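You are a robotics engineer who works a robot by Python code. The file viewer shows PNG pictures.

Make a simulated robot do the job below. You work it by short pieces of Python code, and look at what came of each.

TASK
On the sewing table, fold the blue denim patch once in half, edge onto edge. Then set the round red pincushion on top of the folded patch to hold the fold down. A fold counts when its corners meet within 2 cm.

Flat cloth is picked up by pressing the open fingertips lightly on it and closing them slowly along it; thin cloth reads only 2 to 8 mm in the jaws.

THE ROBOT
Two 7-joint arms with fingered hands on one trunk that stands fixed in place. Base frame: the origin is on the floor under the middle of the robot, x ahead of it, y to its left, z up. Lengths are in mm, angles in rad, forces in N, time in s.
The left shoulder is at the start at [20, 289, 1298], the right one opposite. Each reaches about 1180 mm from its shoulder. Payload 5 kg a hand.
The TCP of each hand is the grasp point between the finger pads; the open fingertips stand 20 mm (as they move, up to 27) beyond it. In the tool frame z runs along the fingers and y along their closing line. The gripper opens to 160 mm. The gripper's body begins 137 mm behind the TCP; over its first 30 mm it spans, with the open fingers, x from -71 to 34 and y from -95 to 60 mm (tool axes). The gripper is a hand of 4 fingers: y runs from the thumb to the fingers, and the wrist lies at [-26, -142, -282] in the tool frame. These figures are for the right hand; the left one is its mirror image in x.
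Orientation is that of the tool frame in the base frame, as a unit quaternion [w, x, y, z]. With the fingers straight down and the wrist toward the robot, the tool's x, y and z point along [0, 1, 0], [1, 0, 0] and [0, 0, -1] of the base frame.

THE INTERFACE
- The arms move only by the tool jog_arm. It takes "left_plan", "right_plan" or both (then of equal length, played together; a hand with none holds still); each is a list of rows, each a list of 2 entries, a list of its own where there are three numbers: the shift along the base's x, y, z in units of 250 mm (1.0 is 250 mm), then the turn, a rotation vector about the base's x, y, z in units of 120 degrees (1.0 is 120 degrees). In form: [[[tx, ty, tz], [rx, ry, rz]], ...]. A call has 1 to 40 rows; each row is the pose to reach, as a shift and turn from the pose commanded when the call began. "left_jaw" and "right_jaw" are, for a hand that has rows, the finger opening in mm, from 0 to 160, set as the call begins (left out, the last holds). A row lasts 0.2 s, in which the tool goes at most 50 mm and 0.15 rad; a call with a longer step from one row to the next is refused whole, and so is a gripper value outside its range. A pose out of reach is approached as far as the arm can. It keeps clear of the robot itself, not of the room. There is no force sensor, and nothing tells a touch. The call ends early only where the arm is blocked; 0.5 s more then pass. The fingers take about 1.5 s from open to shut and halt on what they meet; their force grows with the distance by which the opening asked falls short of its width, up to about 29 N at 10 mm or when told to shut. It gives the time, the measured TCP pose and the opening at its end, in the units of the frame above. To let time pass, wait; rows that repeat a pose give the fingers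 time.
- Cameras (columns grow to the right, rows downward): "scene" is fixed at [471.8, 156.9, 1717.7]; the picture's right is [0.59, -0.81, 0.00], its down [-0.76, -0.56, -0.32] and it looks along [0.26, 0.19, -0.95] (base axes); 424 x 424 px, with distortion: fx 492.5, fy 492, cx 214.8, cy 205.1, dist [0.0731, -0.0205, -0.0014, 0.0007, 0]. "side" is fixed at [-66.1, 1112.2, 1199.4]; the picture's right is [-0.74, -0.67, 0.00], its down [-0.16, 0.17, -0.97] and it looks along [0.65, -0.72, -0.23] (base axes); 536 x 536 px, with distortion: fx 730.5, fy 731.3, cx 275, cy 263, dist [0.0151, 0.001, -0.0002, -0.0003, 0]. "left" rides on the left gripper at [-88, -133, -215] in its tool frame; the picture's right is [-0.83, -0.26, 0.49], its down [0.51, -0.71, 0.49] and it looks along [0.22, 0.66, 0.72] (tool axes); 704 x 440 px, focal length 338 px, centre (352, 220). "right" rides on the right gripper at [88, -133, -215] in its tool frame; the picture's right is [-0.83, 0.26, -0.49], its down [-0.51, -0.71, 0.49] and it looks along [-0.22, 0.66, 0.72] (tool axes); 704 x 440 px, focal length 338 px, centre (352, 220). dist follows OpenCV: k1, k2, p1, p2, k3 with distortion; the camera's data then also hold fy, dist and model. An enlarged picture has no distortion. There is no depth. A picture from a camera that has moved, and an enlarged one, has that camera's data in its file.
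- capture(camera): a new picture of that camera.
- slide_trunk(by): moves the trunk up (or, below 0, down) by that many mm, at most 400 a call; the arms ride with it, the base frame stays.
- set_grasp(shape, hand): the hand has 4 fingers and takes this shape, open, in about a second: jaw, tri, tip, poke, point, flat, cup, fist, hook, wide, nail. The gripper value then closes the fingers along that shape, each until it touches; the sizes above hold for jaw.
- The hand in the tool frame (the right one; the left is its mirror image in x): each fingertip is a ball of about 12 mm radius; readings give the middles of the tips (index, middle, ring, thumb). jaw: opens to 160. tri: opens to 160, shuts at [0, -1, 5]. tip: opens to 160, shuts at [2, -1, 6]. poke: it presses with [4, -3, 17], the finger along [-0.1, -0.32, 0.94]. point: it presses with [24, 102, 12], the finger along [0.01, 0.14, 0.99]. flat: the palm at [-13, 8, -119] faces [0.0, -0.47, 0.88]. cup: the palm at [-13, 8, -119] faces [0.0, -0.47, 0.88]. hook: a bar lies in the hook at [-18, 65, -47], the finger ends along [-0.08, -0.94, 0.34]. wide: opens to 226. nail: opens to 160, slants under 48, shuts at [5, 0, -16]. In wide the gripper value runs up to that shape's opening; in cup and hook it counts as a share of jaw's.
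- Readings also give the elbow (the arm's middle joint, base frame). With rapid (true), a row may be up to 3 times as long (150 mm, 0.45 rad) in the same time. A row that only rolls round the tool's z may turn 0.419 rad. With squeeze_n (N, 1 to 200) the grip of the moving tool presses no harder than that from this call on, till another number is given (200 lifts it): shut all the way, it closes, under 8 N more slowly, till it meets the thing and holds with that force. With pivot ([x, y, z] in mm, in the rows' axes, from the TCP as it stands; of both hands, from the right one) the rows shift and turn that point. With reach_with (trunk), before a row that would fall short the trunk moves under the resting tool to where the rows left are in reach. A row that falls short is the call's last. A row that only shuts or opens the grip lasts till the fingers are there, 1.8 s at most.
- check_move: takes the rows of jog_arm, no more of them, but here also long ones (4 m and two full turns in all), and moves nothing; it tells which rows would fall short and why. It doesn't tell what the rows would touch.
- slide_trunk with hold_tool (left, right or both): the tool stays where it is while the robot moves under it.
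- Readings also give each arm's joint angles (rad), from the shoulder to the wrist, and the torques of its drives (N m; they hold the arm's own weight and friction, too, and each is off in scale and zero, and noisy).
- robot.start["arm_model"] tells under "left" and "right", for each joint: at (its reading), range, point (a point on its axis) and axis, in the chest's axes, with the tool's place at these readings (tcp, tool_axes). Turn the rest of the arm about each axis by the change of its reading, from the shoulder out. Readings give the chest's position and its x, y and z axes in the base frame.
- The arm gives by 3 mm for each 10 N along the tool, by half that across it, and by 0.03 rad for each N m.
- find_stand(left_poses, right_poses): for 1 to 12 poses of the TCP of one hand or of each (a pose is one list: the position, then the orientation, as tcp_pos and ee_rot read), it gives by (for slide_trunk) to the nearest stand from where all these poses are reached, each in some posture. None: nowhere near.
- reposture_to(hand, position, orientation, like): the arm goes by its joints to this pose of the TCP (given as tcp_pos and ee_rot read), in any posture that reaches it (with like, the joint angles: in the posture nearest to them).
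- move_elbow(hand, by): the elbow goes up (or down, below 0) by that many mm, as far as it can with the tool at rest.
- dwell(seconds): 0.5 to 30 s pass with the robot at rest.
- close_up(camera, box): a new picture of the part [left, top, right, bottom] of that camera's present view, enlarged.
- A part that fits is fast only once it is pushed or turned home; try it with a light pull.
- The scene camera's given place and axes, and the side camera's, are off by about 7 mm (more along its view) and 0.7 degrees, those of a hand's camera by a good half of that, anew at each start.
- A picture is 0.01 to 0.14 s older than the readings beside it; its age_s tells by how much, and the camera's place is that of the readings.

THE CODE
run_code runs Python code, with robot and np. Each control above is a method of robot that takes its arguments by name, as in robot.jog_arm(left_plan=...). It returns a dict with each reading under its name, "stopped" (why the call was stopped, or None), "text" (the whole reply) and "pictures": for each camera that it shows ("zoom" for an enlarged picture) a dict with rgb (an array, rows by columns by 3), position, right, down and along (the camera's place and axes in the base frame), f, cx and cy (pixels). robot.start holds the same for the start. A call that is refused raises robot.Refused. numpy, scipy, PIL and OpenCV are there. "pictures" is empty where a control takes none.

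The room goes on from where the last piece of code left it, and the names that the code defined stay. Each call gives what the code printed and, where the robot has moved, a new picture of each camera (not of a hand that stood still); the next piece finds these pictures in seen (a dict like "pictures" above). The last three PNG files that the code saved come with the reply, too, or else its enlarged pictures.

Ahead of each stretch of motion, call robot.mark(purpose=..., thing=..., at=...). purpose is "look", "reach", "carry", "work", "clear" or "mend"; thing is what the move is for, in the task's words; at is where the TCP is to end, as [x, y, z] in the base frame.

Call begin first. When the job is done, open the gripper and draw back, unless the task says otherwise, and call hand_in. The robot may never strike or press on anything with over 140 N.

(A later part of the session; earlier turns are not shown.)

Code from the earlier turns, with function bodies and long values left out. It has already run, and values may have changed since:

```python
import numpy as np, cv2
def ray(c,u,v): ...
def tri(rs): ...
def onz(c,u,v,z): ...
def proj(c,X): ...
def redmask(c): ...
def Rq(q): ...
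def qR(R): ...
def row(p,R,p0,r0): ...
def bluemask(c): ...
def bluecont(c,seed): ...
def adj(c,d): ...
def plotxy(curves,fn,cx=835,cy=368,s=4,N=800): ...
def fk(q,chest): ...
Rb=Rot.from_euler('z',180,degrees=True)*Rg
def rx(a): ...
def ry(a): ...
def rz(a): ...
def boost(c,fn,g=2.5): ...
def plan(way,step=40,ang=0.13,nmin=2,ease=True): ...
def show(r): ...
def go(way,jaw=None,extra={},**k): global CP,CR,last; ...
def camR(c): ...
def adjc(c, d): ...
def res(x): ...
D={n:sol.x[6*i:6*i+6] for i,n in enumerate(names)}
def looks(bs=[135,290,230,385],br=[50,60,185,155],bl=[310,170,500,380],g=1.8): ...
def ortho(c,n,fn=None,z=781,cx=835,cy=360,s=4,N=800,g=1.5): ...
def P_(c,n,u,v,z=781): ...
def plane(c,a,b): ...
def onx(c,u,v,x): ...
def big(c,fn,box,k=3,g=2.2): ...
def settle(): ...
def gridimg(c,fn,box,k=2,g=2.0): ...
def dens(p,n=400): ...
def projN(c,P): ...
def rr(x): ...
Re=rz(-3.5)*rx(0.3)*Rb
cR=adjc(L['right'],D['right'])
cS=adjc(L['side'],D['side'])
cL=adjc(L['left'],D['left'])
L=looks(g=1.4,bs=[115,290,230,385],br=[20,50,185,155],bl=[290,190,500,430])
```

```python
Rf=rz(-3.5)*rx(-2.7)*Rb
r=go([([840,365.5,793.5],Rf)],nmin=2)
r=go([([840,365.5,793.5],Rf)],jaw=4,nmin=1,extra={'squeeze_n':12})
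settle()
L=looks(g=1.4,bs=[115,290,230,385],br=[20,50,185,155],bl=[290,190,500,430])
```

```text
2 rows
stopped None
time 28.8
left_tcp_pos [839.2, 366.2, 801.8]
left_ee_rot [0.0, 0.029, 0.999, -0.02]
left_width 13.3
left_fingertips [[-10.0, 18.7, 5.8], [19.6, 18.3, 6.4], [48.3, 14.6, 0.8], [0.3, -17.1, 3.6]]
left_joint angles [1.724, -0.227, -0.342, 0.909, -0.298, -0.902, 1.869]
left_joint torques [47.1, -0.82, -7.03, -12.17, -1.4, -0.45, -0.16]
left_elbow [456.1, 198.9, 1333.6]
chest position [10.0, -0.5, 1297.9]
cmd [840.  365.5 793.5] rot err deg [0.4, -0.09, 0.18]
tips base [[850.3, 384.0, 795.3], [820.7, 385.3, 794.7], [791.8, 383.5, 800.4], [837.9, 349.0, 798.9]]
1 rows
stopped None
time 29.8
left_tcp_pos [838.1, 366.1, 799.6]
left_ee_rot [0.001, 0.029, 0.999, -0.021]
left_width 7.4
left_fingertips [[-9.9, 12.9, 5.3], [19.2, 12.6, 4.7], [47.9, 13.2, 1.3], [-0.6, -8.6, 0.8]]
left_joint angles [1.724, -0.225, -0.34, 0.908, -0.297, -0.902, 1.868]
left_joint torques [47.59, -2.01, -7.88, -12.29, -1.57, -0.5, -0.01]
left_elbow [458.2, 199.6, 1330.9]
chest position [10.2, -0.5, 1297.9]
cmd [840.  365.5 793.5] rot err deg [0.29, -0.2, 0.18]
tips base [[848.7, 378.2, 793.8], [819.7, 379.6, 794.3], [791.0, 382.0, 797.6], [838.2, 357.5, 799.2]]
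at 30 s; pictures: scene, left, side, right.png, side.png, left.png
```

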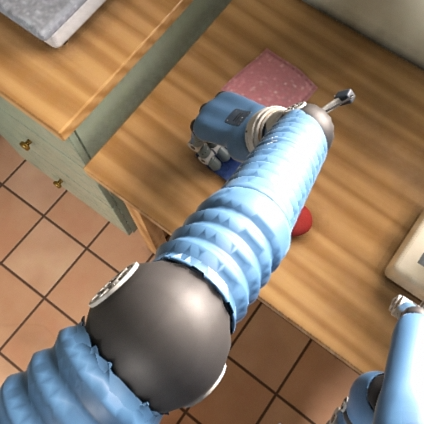

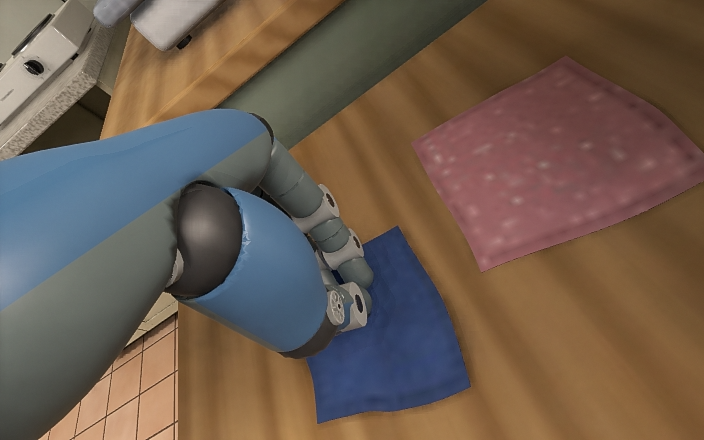

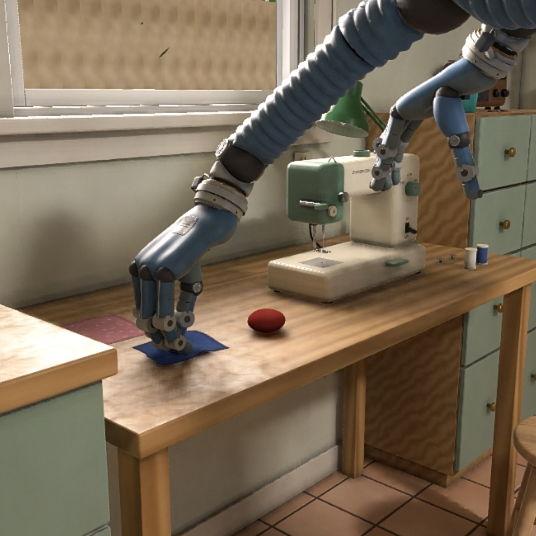

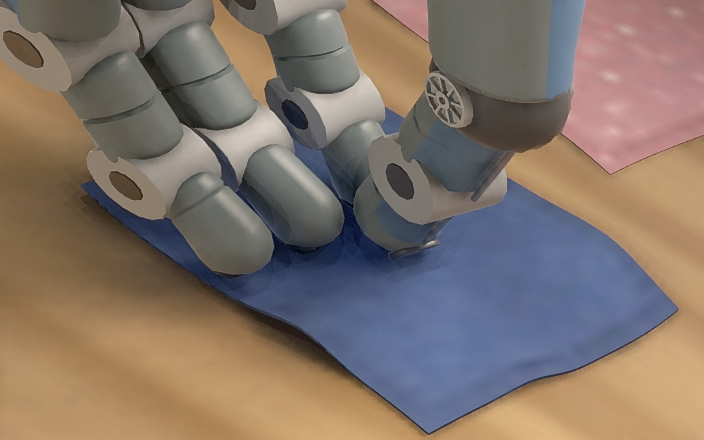

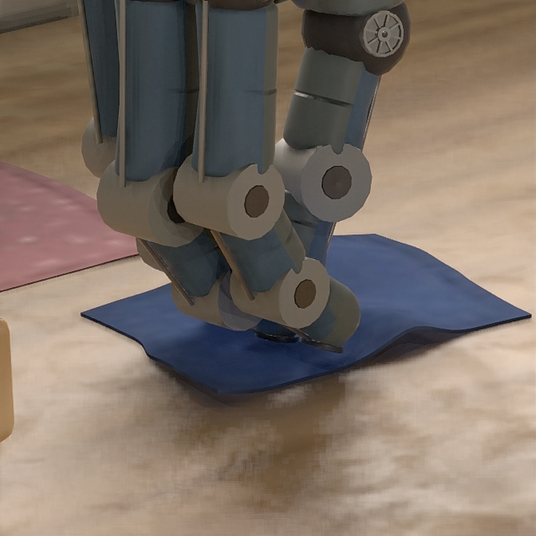

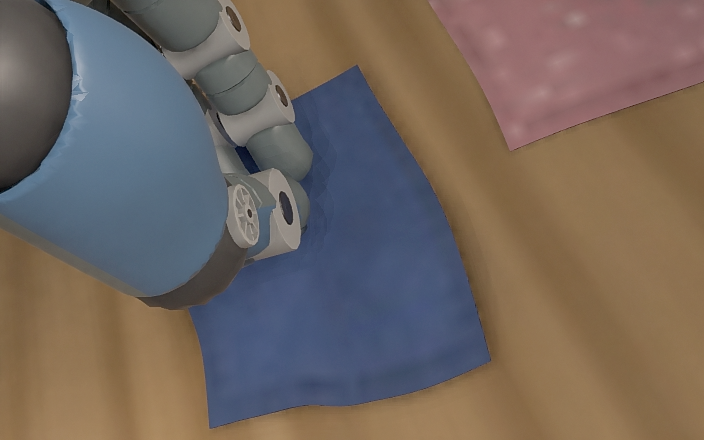

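```python
cR=adjc(L['right'],D['right']);cS=adjc(L['side'],D['side']);cL=adjc(L['left'],D['left'])
NL=tri([ray(cR,80,185),ray(cS,220,392)])[0];NR=tri([ray(cR,428,433),ray(cS,532,316),ray(cL,210,429)])[0]
FR=tri([ray(cR,678,310),ray(cL,491,361)])[0];FL=tri([ray(cS,80,314),ray(cL,358,65)])[0]
print(NL,NR,FR,FL,[np.linalg.norm(a-b).round(1) for a,b in((NL,NR),(NR,FR),(FR,FL),(FL,NL),(NL,FR),(NR,FL))])
ortho(L['left'],'left','a.png');ortho(L['right'],'right','b.png')
c=robot.close_up(camera='side',box=[125,315,232,380])['pictures']['zoom'];big(c,'c.png',(0,100,536,420),2)
```

```text
[788.9 431.4 785.3] [772.8 300.6 781.2] [882.9 276.8 781.2] [894.8 408.1 780.3] [np.float64(131.9), np.float64(112.7), np.float64(131.8), np.float64(108.6), np.float64(181.0), np.float64(162.6)]
at 30 s; pictures: a.png, b.png, c.png
```

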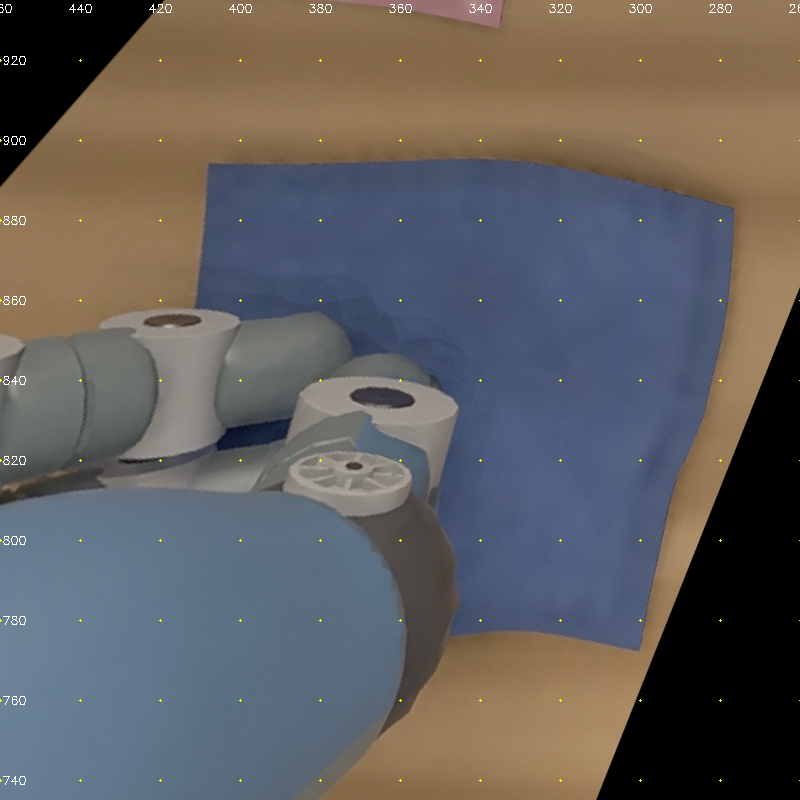

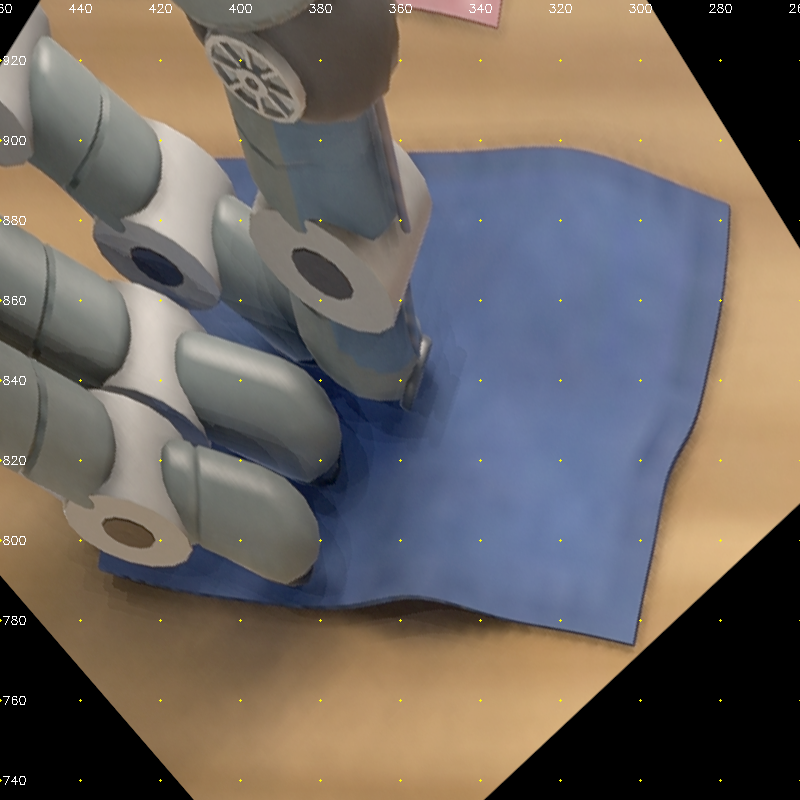

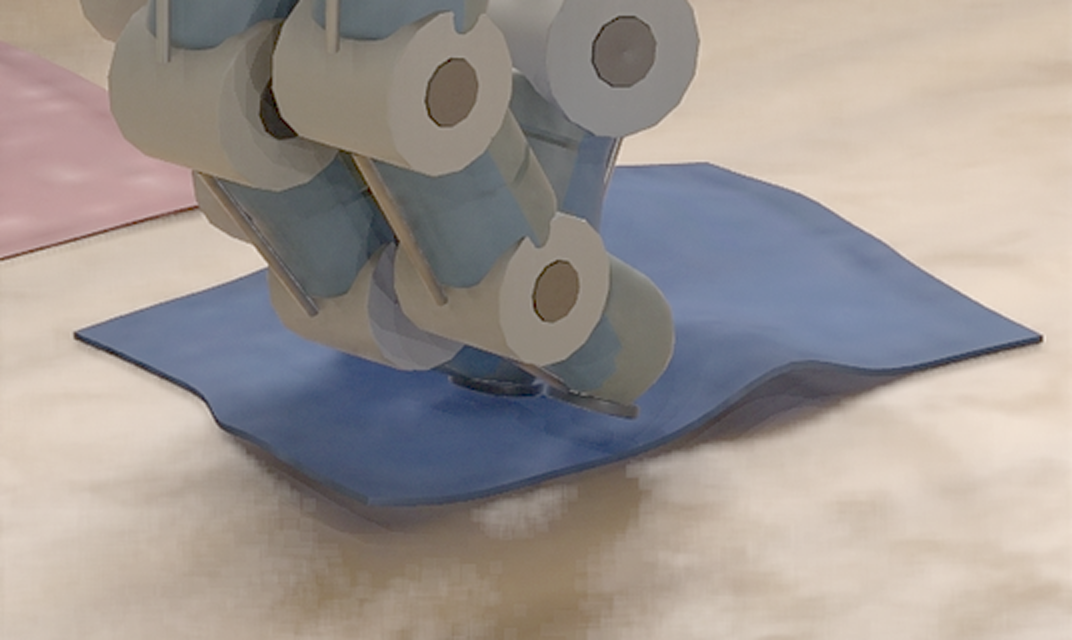

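```python
robot.mark(purpose='mend',thing='blue denim patch',at=[840,371,809])
Rf=rz(-8)*rx(0)*Rb
r=go([([840,366,806],rz(-4)*rx(-1.5)*Rb),([840,371,810],Rf)],jaw=52,step=7)
settle()
L=looks(g=1.4,bs=[115,290,240,385],br=[20,50,185,155],bl=[290,190,500,440])
```

```text
3 rows
stopped None
time 31.1
left_tcp_pos [836.2, 369.9, 813.8]
left_ee_rot [-0.002, 0.071, 0.997, 0.0]
left_width 53.3
left_fingertips [[-10.5, 38.0, 6.2], [18.8, 38.7, 6.1], [47.6, 39.2, 0.3], [-0.5, -40.3, 4.1]]
left_joint angles [1.766, -0.26, -0.36, 0.995, -0.333, -0.831, 1.841]
left_joint torques [52.4, -0.72, -12.24, -14.37, -2.7, -0.92, 0.2]
left_elbow [453.8, 185.4, 1351.5]
chest position [11.8, 1.0, 1297.5]
cmd [840. 371. 810.] rot err deg [0.02, 0.23, -0.15]
tips base [[852.0, 406.0, 807.5], [823.0, 410.9, 807.8], [794.6, 415.4, 813.7], [831.0, 329.9, 809.7]]
at 31 s; pictures: scene, left, side, right.png, side.png, left.png
```

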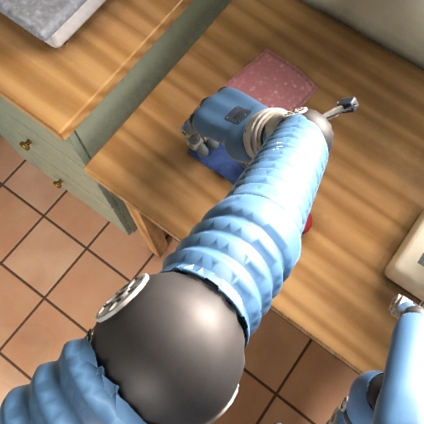

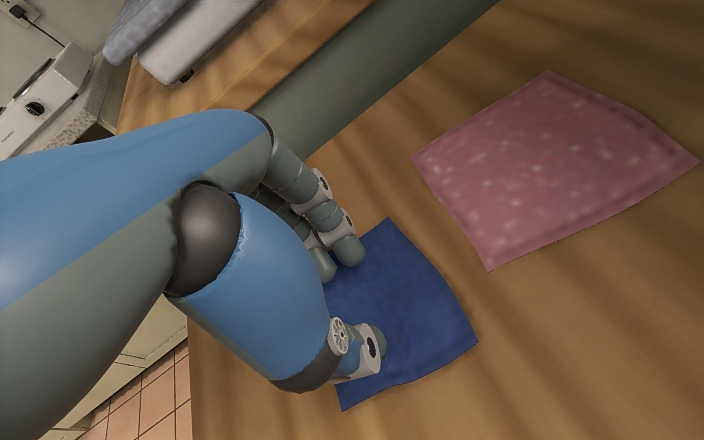

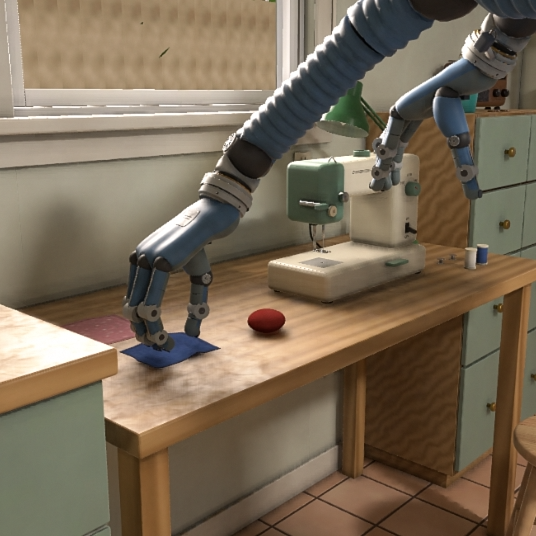

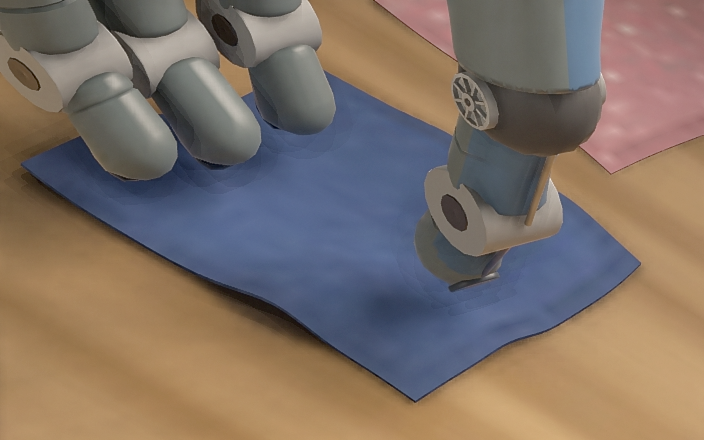

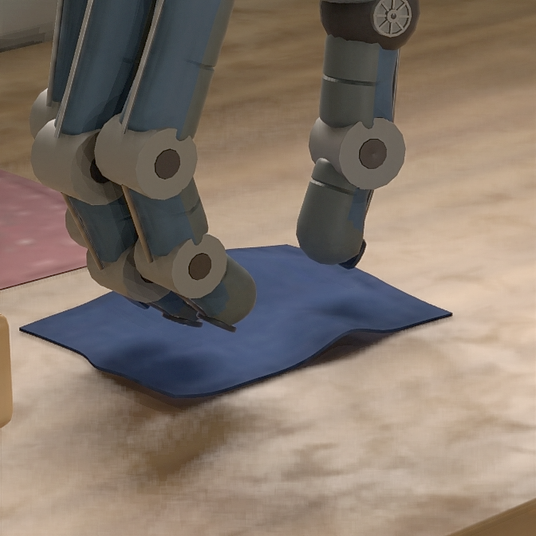

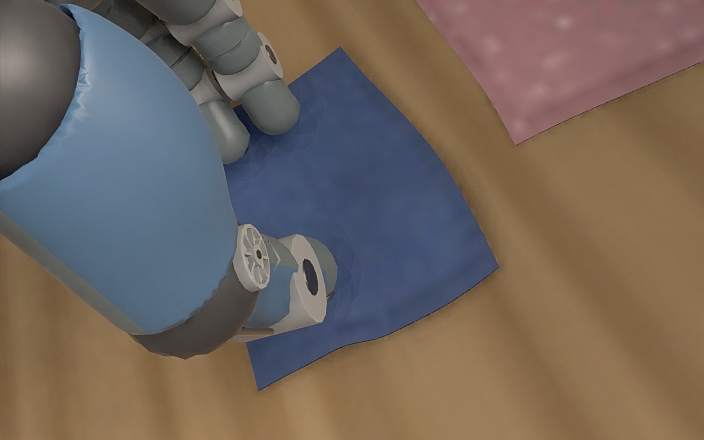

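```python
cR=adjc(L['right'],D['right']);cS=adjc(L['side'],D['side']);cL=adjc(L['left'],D['left'])
NL=tri([ray(cR,21,164),ray(cS,175,397)])[0];NR=tri([ray(cR,415,401),ray(cS,453,314),ray(cL,258,390)])[0]
FR=tri([ray(cR,640,264),ray(cL,499,268)])[0];FL=tri([ray(cS,19,329),ray(cL,340,47)])[0]
print(NL,NR,FR,FL,[np.linalg.norm(a-b).round(1) for a,b in((NL,NR),(NR,FR),(FR,FL),(FL,NL),(NL,FR),(NR,FL))])
print('left edge',[onz(cS,u,v,781).round(1).tolist() for u,v in[(19,329),(55,343),(82,354),(96,368),(135,381)]])
ortho(L['left'],'left','a.png',cy=370);ortho(L['right'],'right','b.png',cy=370)
c=robot.close_up(camera='side',box=[118,315,225,380])['pictures']['zoom'];big(c,'c.png',(0,100,536,420),2)
```

```text
[784.9 447.1 784.9] [781.6 312.3 781.2] [893.  300.  781.1] [893.2 435.3 780.4] [np.float64(134.9), np.float64(112.0), np.float64(135.4), np.float64(109.0), np.float64(182.6), np.float64(166.1)]
left edge [[892.7, 436.3, 781.0], [869.9, 436.4, 781.0], [852.7, 436.7, 781.0], [836.9, 442.3, 781.0], [815.5, 440.9, 781.0]]
at 31 s; pictures: a.png, b.png, c.png
```

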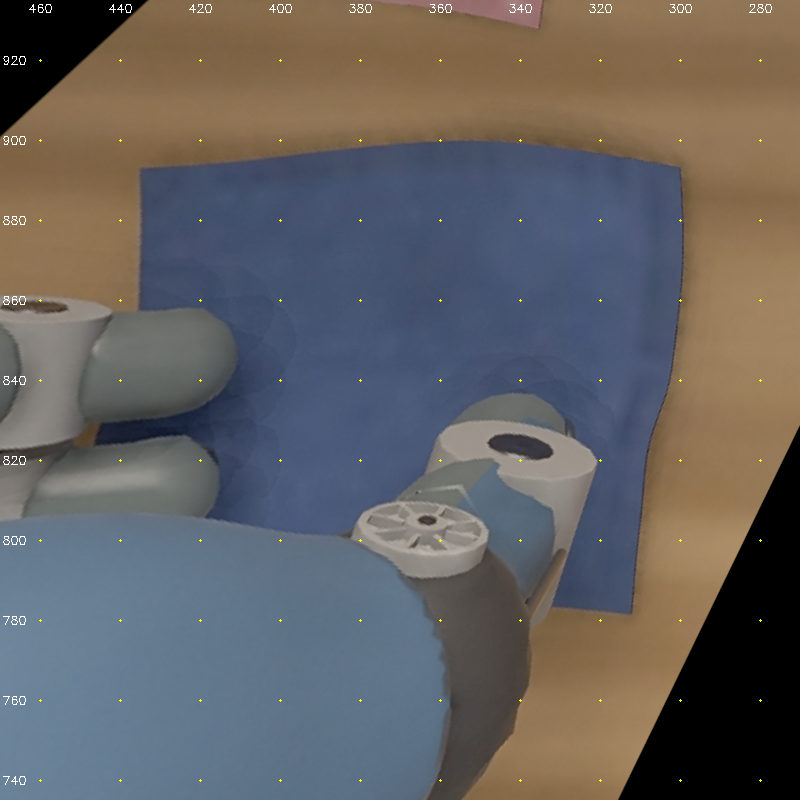

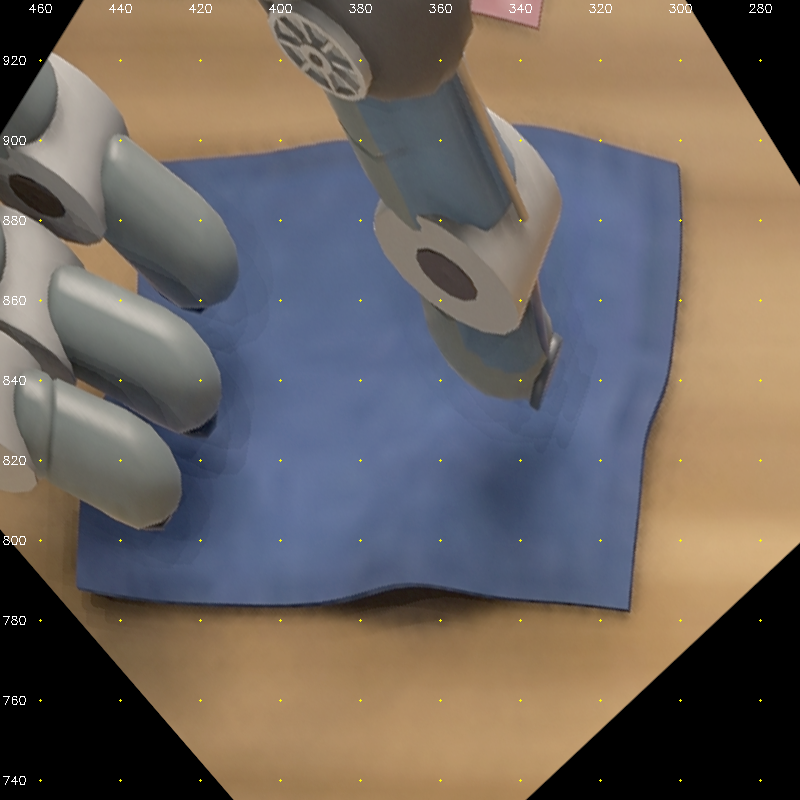

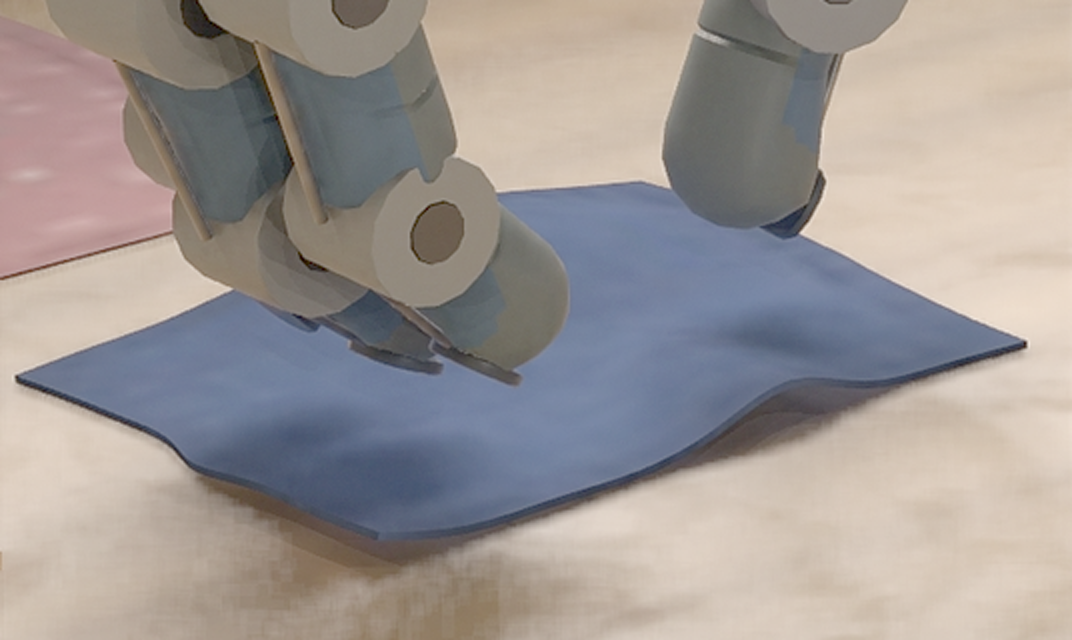

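```python
Rf=rz(-3.5)*rx(-0.3)*Rb
robot.mark(purpose='reach',thing='blue denim patch',at=[841,391,793.5])
r=go([([841,390,808],Rf),([841,391,802],Rf),([841,391,793.5],Rf)],step=6)
robot.mark(purpose='work',thing='blue denim patch',at=[841,391,793.5])
r=go([([841,391,793.5],Rf)],jaw=38,nmin=1,extra={'squeeze_n':8})
settle()
L=looks(g=1.4,bs=[115,290,230,385],br=[10,45,175,150],bl=[290,190,500,440])
```

```text
6 rows
stopped None
time 32.8
left_tcp_pos [839.9, 391.0, 801.8]
left_ee_rot [0.0, 0.031, 1.0, 0.0]
left_width 53.4
left_fingertips [[-11.6, 37.9, 6.0], [18.8, 38.7, 6.1], [47.6, 39.2, 0.3], [-0.5, -40.3, 4.1]]
left_joint angles [1.71, -0.222, -0.377, 0.906, -0.311, -0.895, 1.871]
left_joint torques [48.08, -0.03, -8.52, -12.41, -1.94, -0.19, 0.08]
left_elbow [461.6, 202.5, 1326.9]
chest position [9.5, 0.9, 1298.3]
cmd [841.  391.  793.5] rot err deg [0.3, -0.02, -0.05]
tips base [[853.8, 428.1, 795.8], [823.5, 430.8, 795.7], [794.8, 433.1, 801.5], [837.9, 350.7, 797.7]]
1 rows
stopped None
time 33.7
left_tcp_pos [839.4, 390.8, 802.4]
left_ee_rot [0.002, 0.031, 1.0, 0.002]
left_width 41.9
left_fingertips [[-11.2, 33.5, 7.0], [19.1, 32.6, 5.8], [48.1, 30.2, -0.4], [-0.1, -34.7, 5.2]]
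left_joint angles [1.71, -0.222, -0.379, 0.906, -0.312, -0.894, 1.873]
left_joint torques [46.44, -2.21, -7.94, -12.1, -1.53, -0.42, -0.1]
left_elbow [461.6, 202.5, 1326.9]
chest position [9.6, 1.1, 1298.2]
cmd [841.  391.  793.5] rot err deg [0.52, -0.25, -0.05]
tips base [[852.7, 423.6, 795.6], [822.4, 424.5, 796.7], [793.3, 423.9, 802.7], [837.4, 356.2, 797.1]]
at 34 s; pictures: scene, left, side, right.png, side.png, left.png
```

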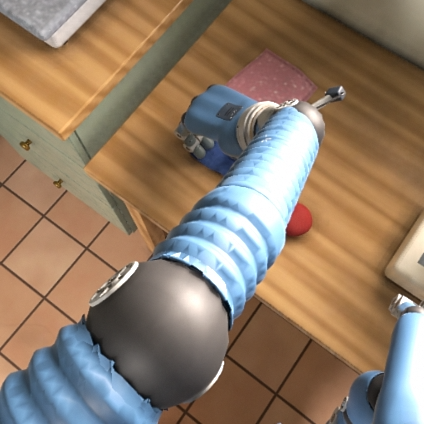

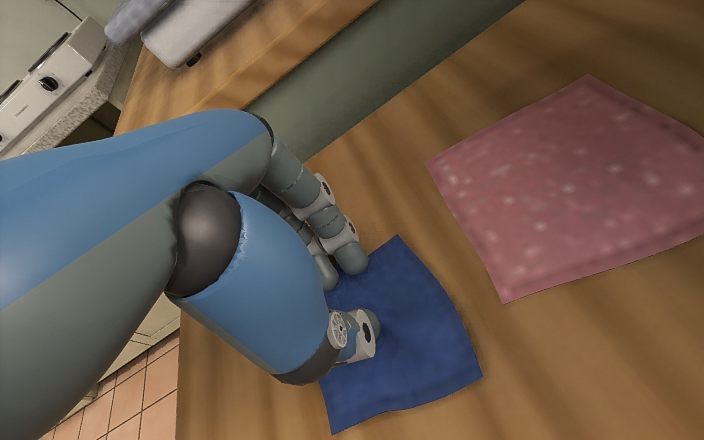

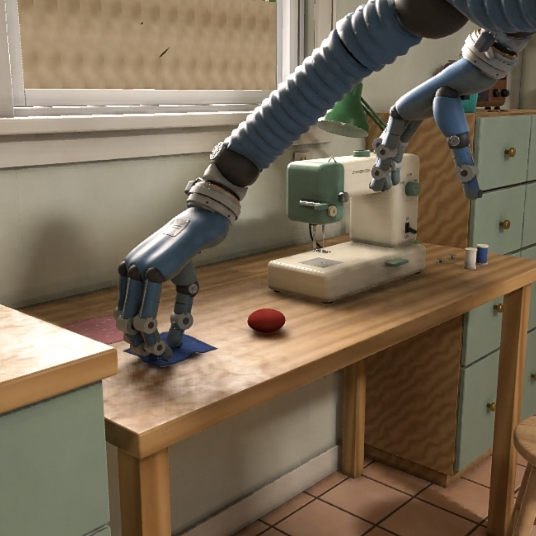

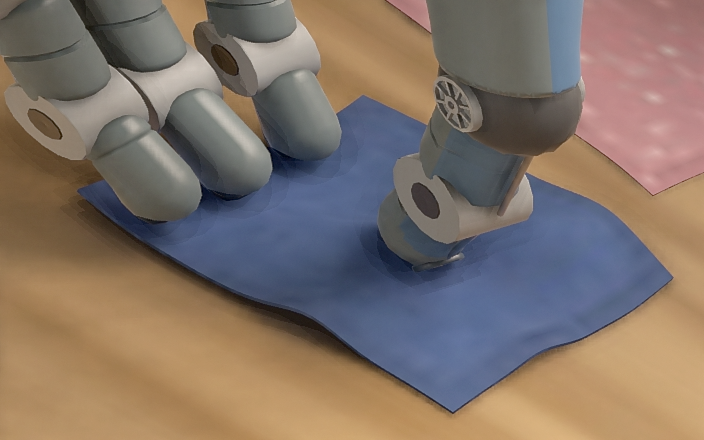

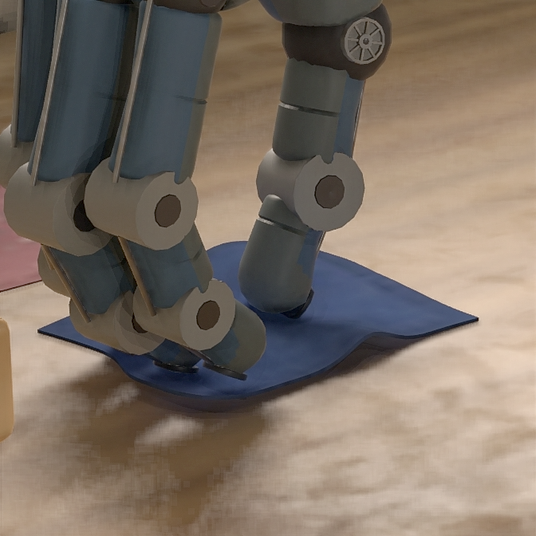

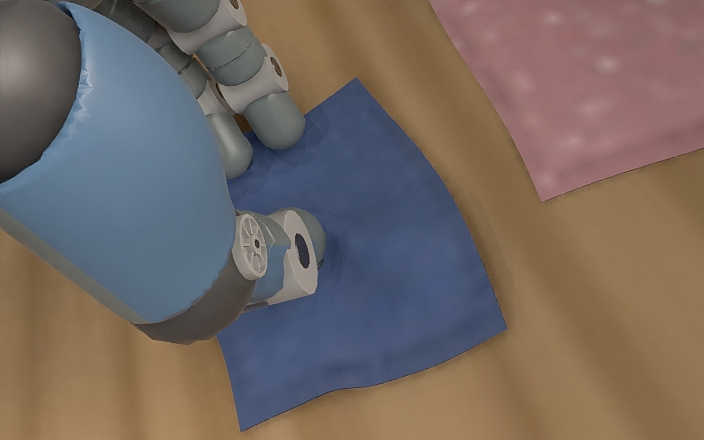

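```python
cR=adjc(L['right'],D['right']);cS=adjc(L['side'],D['side']);cL=adjc(L['left'],D['left'])
NL=tri([ray(cR,79,190),ray(cS,200,398)])[0];NR=tri([ray(cR,453,412),ray(cS,479,319),ray(cL,242,431)])[0]
FR=tri([ray(cR,673,278),ray(cL,508,328)])[0];FL=tri([ray(cS,37,330),ray(cL,356,77),ray(cR,362,96)])[0]
print(NL,NR,FR,FL,[np.linalg.norm(a-b).round(1) for a,b in((NL,NR),(NR,FR),(FR,FL),(FL,NL),(NL,FR),(NR,FL))])
ortho(L['left'],'left','a.png',cy=370);ortho(L['right'],'right','b.png',cy=370)
c=robot.close_up(camera='side',box=[118,315,225,380])['pictures']['zoom'];big(c,'c.png',(0,100,536,420),2)
```

```text
[785.5 442.2 786.7] [785.1 316.  780.7] [895.1 305.2 779.9] [892.2 429.5 780.7] [np.float64(126.3), np.float64(110.5), np.float64(124.3), np.float64(107.6), np.float64(175.5), np.float64(156.0)]
at 34 s; pictures: a.png, b.png, c.png
```

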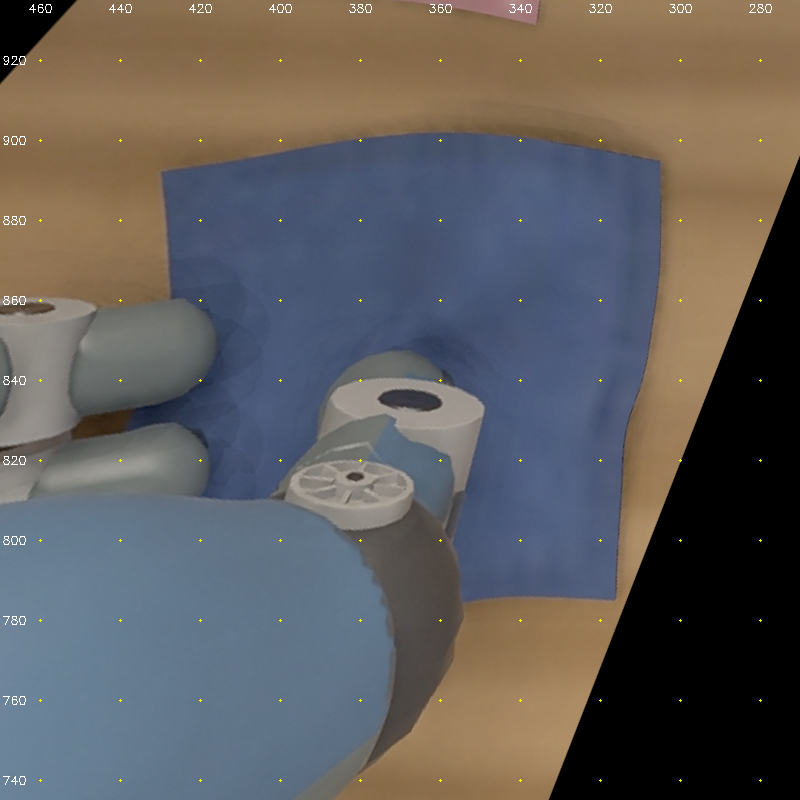

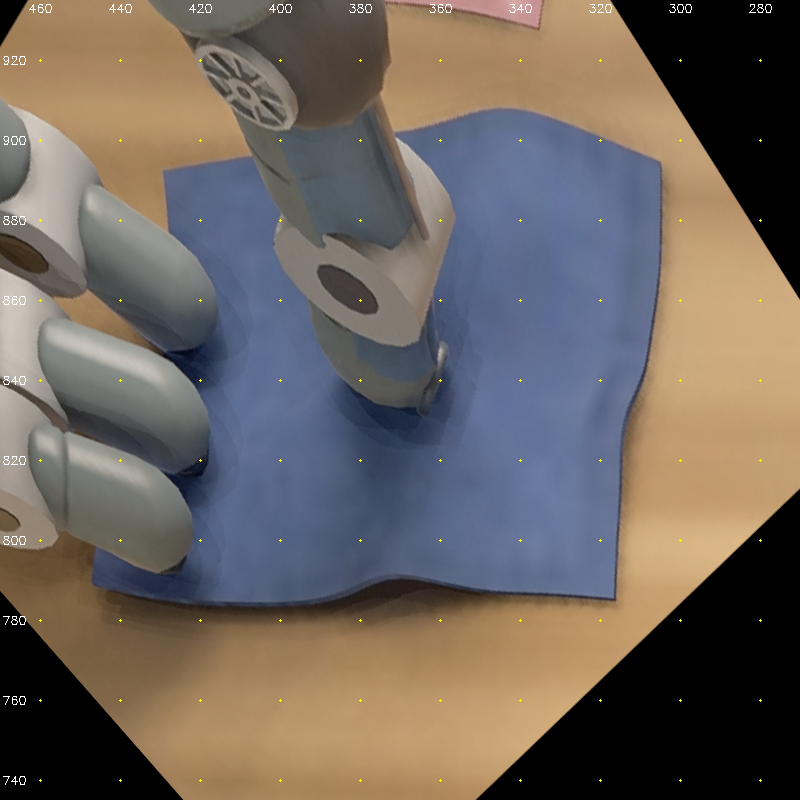

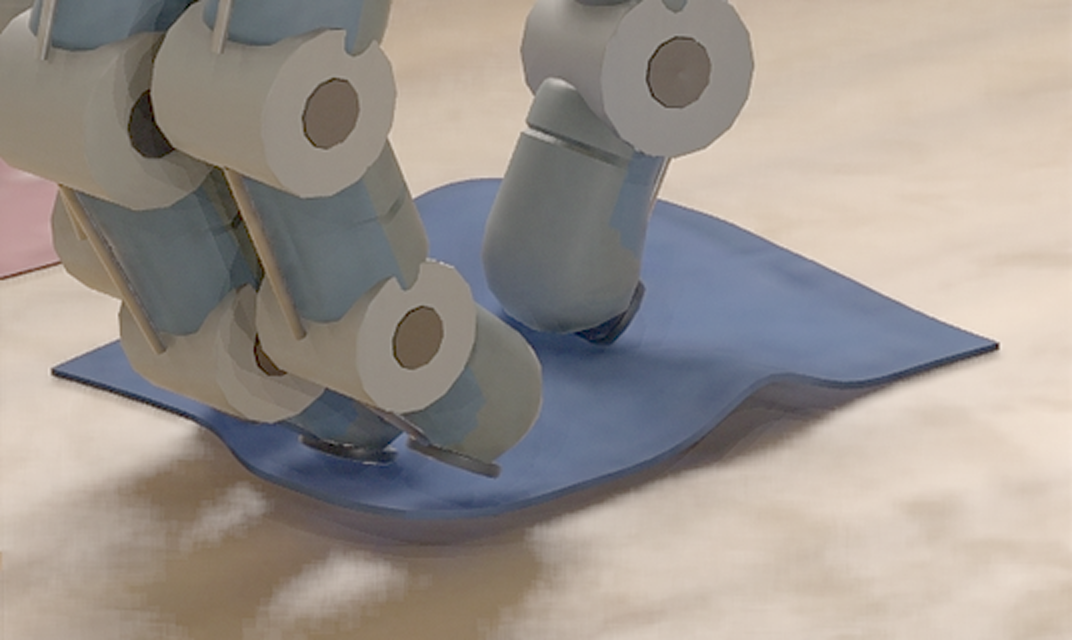

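```python
r=go([([841,391,793.5],Rf)],jaw=24,nmin=1,extra={'squeeze_n':9})
settle()
L=looks(g=1.4,bs=[115,290,230,385],br=[10,45,175,150],bl=[290,190,500,440])
```

```text
1 rows
stopped None
time 34.9
left_tcp_pos [838.7, 391.1, 800.6]
left_ee_rot [0.001, 0.031, 1.0, 0.0]
left_width 31.1
left_fingertips [[-10.0, 23.8, 5.4], [19.1, 24.1, 4.5], [48.3, 22.1, 0.4], [-1.5, -21.9, 1.7]]
left_joint angles [1.71, -0.222, -0.377, 0.906, -0.312, -0.892, 1.873]
left_joint torques [47.58, -1.28, -8.5, -12.13, -1.64, -0.64, -0.04]
left_elbow [461.6, 202.5, 1326.9]
chest position [10.0, 1.2, 1298.2]
cmd [841.  391.  793.5] rot err deg [0.3, -0.13, -0.05]
tips base [[850.2, 414.2, 795.2], [821.1, 416.3, 796.1], [791.9, 416.1, 800.1], [838.8, 369.1, 798.9]]
at 35 s; pictures: scene, left, side, right.png, side.png, left.png
```

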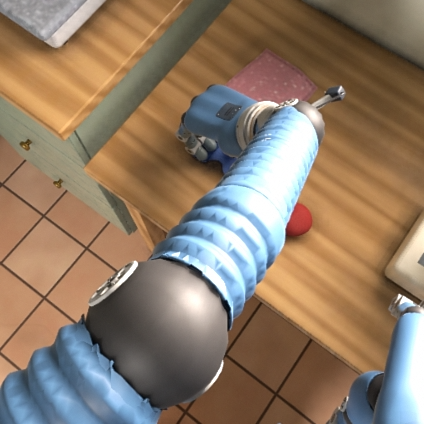

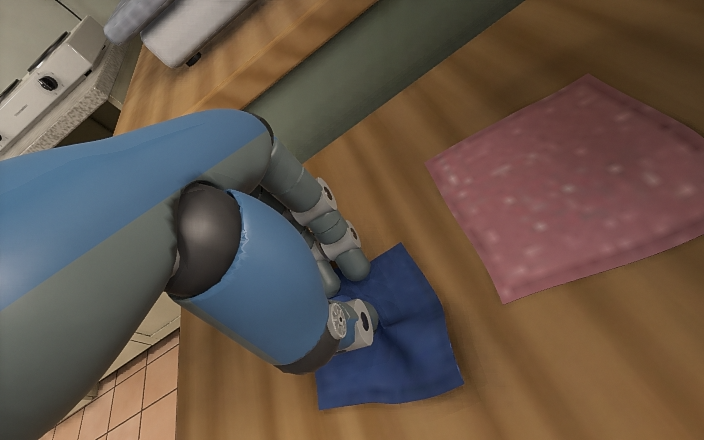

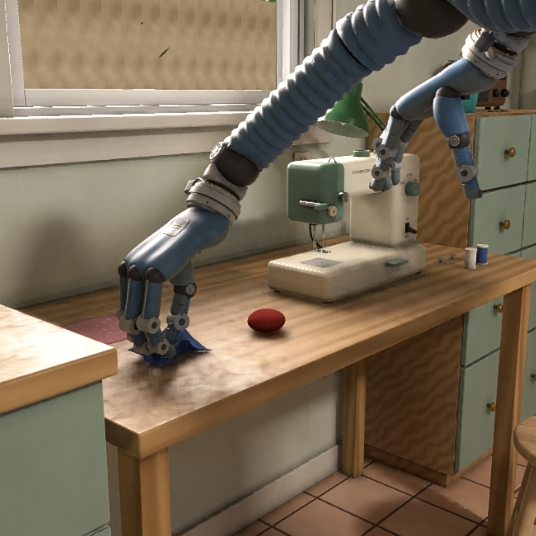

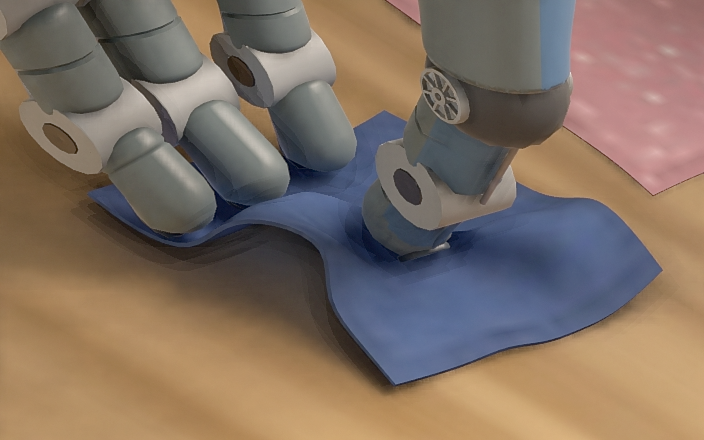

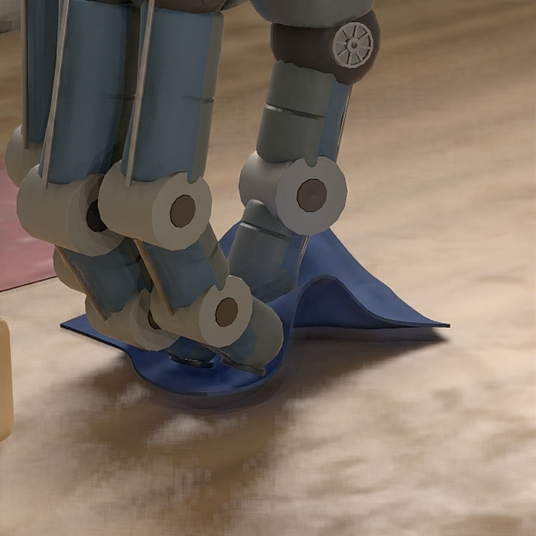

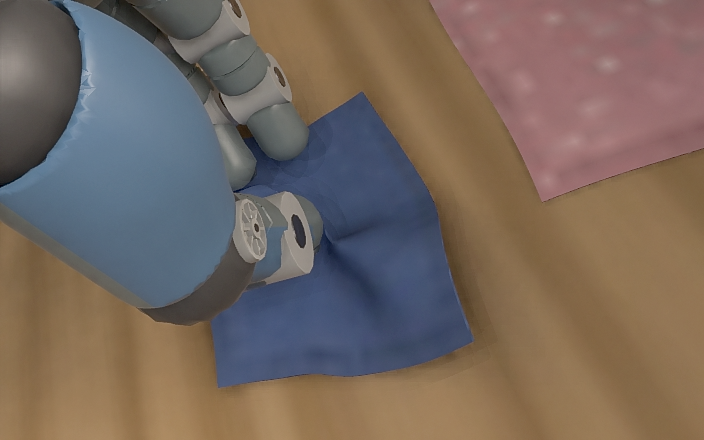

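```python
c1=robot.close_up(camera='right',box=[25,70,175,145])['pictures']['zoom'];c1a=adjc(c1,D['right'])
c2=robot.close_up(camera='side',box=[122,315,218,375])['pictures']['zoom'];c2a=adjc(c2,D['side'])
c3=robot.close_up(camera='scene',box=[180,115,260,195])['pictures']['zoom'];c3a=adjc(c3,D['scene'])
gridimg(c1,'a.png',(0,0,704,440),1.5);gridimg(c2,'b.png',(0,80,536,450));gridimg(c3,'c.png',(0,0,424,424),2,1.5)
```

```text
at 35 s; pictures: a.png, b.png, c.png
```

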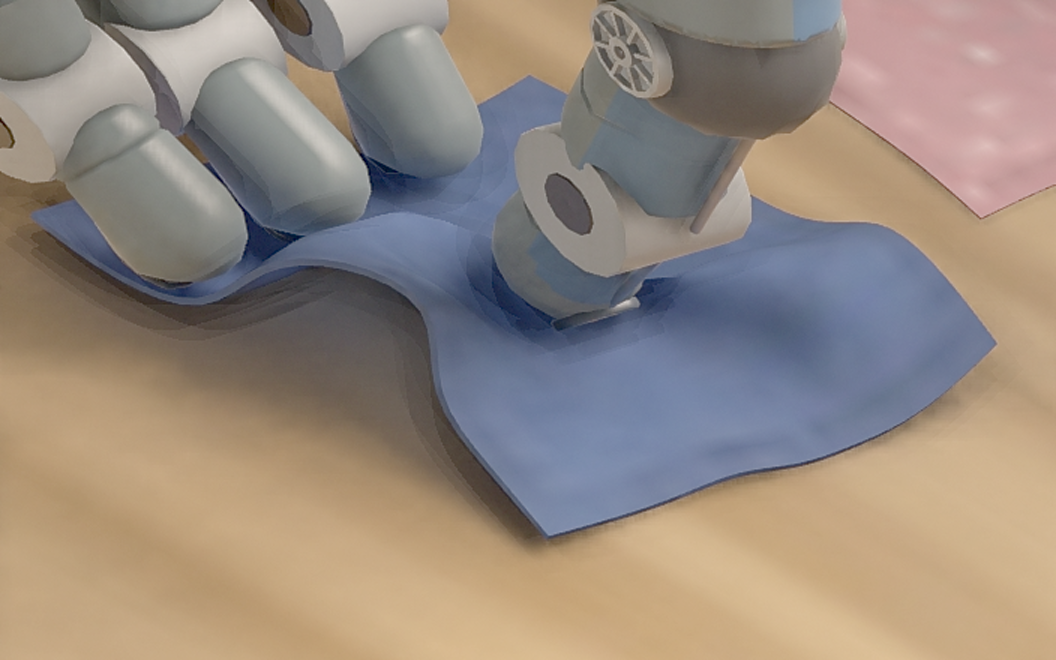

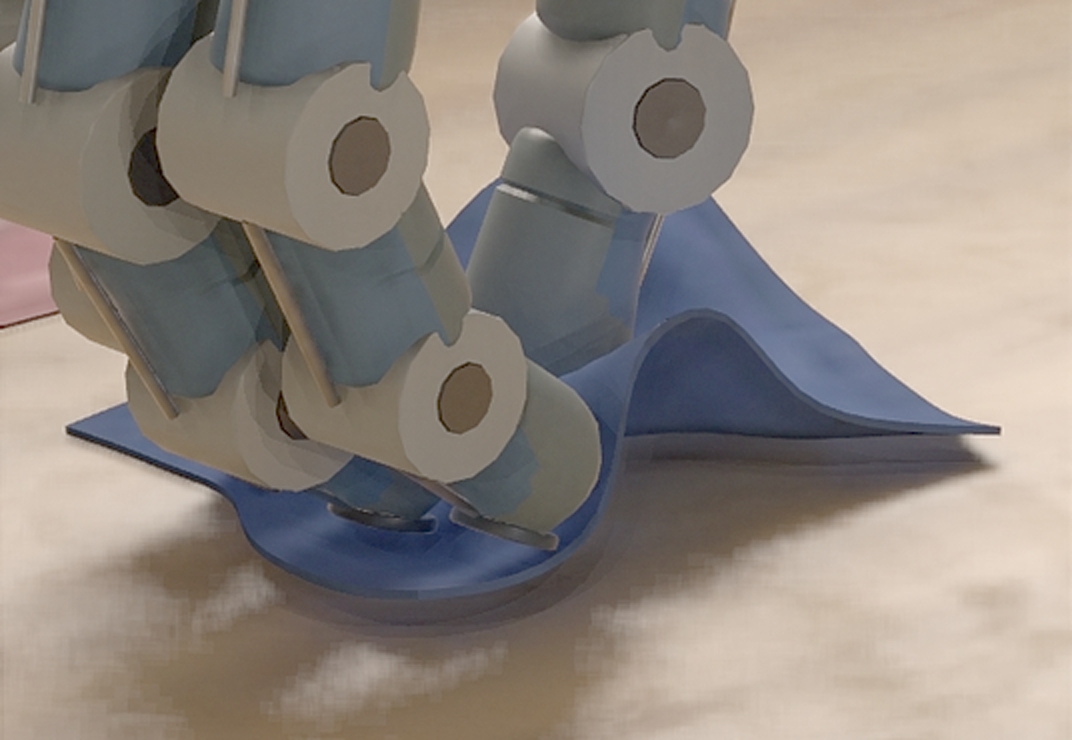

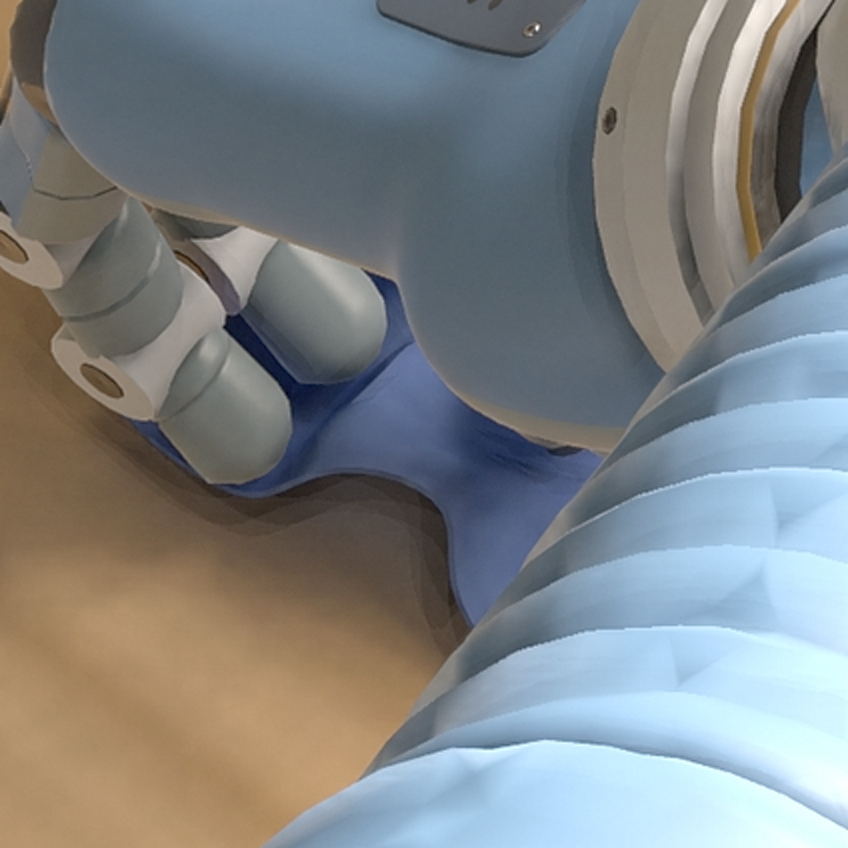

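```python
def T(*a):
    X,e=tri([ray(c,*uv) for c,uv in a]);return X,e
f1=lambda u,v:(u/1.5,v/1.5);f2=lambda u,v:(u/2,80+v/2);f3=lambda u,v:(u/2,v/2)
NR=T((c1a,f1(549,536)),(c2a,f2(1000,430)));print('NR',NR)
for nm,a in {'bend':[(c1a,f1(447,412)),(c3a,f3(455,585)),(c2a,f2(815,402))],'shR':[(c1a,f1(410,297)),(c3a,f3(437,502)),(c2a,f2(720,314))],'shL':[(c1a,f1(305,260)),(c3a,f3(335,473)),(c2a,f2(640,360))],'footL':[(c1a,f1(195,300)),(c3a,f3(258,496))],'NL':[(c1a,f1(32,215)),(c3a,f3(130,422))],'midcrest':[(c1a,f1(375,213)),(c3a,f3(408,348))]}.items():
    print(nm,T(*a),T(*a[:2])[0])
cL=adjc(L['left'],D['left']);cR=adjc(L['right'],D['right'])
print('FR',T((c1a,f1(996,343)),(cL,(473,341))),'FL',T((c1a,f1(529,76)),(cL,(362,92))))
```

```text
NR (array([780.9, 333.5, 784.3]), [0.6, 0.6])
bend (array([790.4, 362. , 793.4]), [1.4, 2.2, 1.0]) [794.5 365.5 785.8]
shR (array([797.7, 373. , 808.9]), [0.9, 0.2, 0.9]) [797.4 372.7 810.4]
shL (array([792.9, 391.7, 807.6]), [1.8, 1.6, 0.3]) [792.3 391.2 808.9]
footL (array([784. , 405.8, 792.4]), [0.2, 0.2]) [784.  405.8 792.4]
NL (array([781.3, 434.3, 794.2]), [0.1, 0.1]) [781.3 434.3 794.2]
midcrest (array([825. , 401.1, 794.1]), [1.1, 1.1]) [825.  401.1 794.1]
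FR (array([884. , 304.1, 793.2]), [0.1, 0.1]) FL (array([891. , 420.3, 780.9]), [0.0, 0.0])
at 35 s; pictures: none, as the robot has not moved
```

```python
robot.mark(purpose='mend',thing='blue denim patch',at=[841,391,793.5])
r=go([([841,391,793.5],Rf)],jaw=62,nmin=1,extra={'squeeze_n':12})
settle()
L=looks(g=1.4,bs=[115,290,230,385],br=[10,45,175,150],bl=[290,190,500,440])
```

```text
1 rows
stopped None
time 36.8
left_tcp_pos [840.1, 391.5, 800.7]
left_ee_rot [0.001, 0.031, 1.0, 0.001]
left_width 62.4
left_fingertips [[-10.7, 43.3, 5.9], [18.6, 46.5, 4.9], [47.6, 43.2, 0.7], [-1.2, -35.5, 3.5]]
left_joint angles [1.709, -0.222, -0.377, 0.901, -0.312, -0.897, 1.871]
left_joint torques [47.32, -1.49, -8.39, -12.2, -1.54, -0.65, -0.11]
left_elbow [460.5, 202.6, 1326.2]
chest position [9.8, 1.0, 1298.2]
cmd [841.  391.  793.5] rot err deg [0.41, -0.14, -0.05]
tips base [[853.5, 434.1, 794.9], [824.4, 439.1, 795.9], [795.3, 437.6, 800.0], [839.1, 356.0, 797.1]]
at 37 s; pictures: scene, left, side, right.png, side.png, left.png
```

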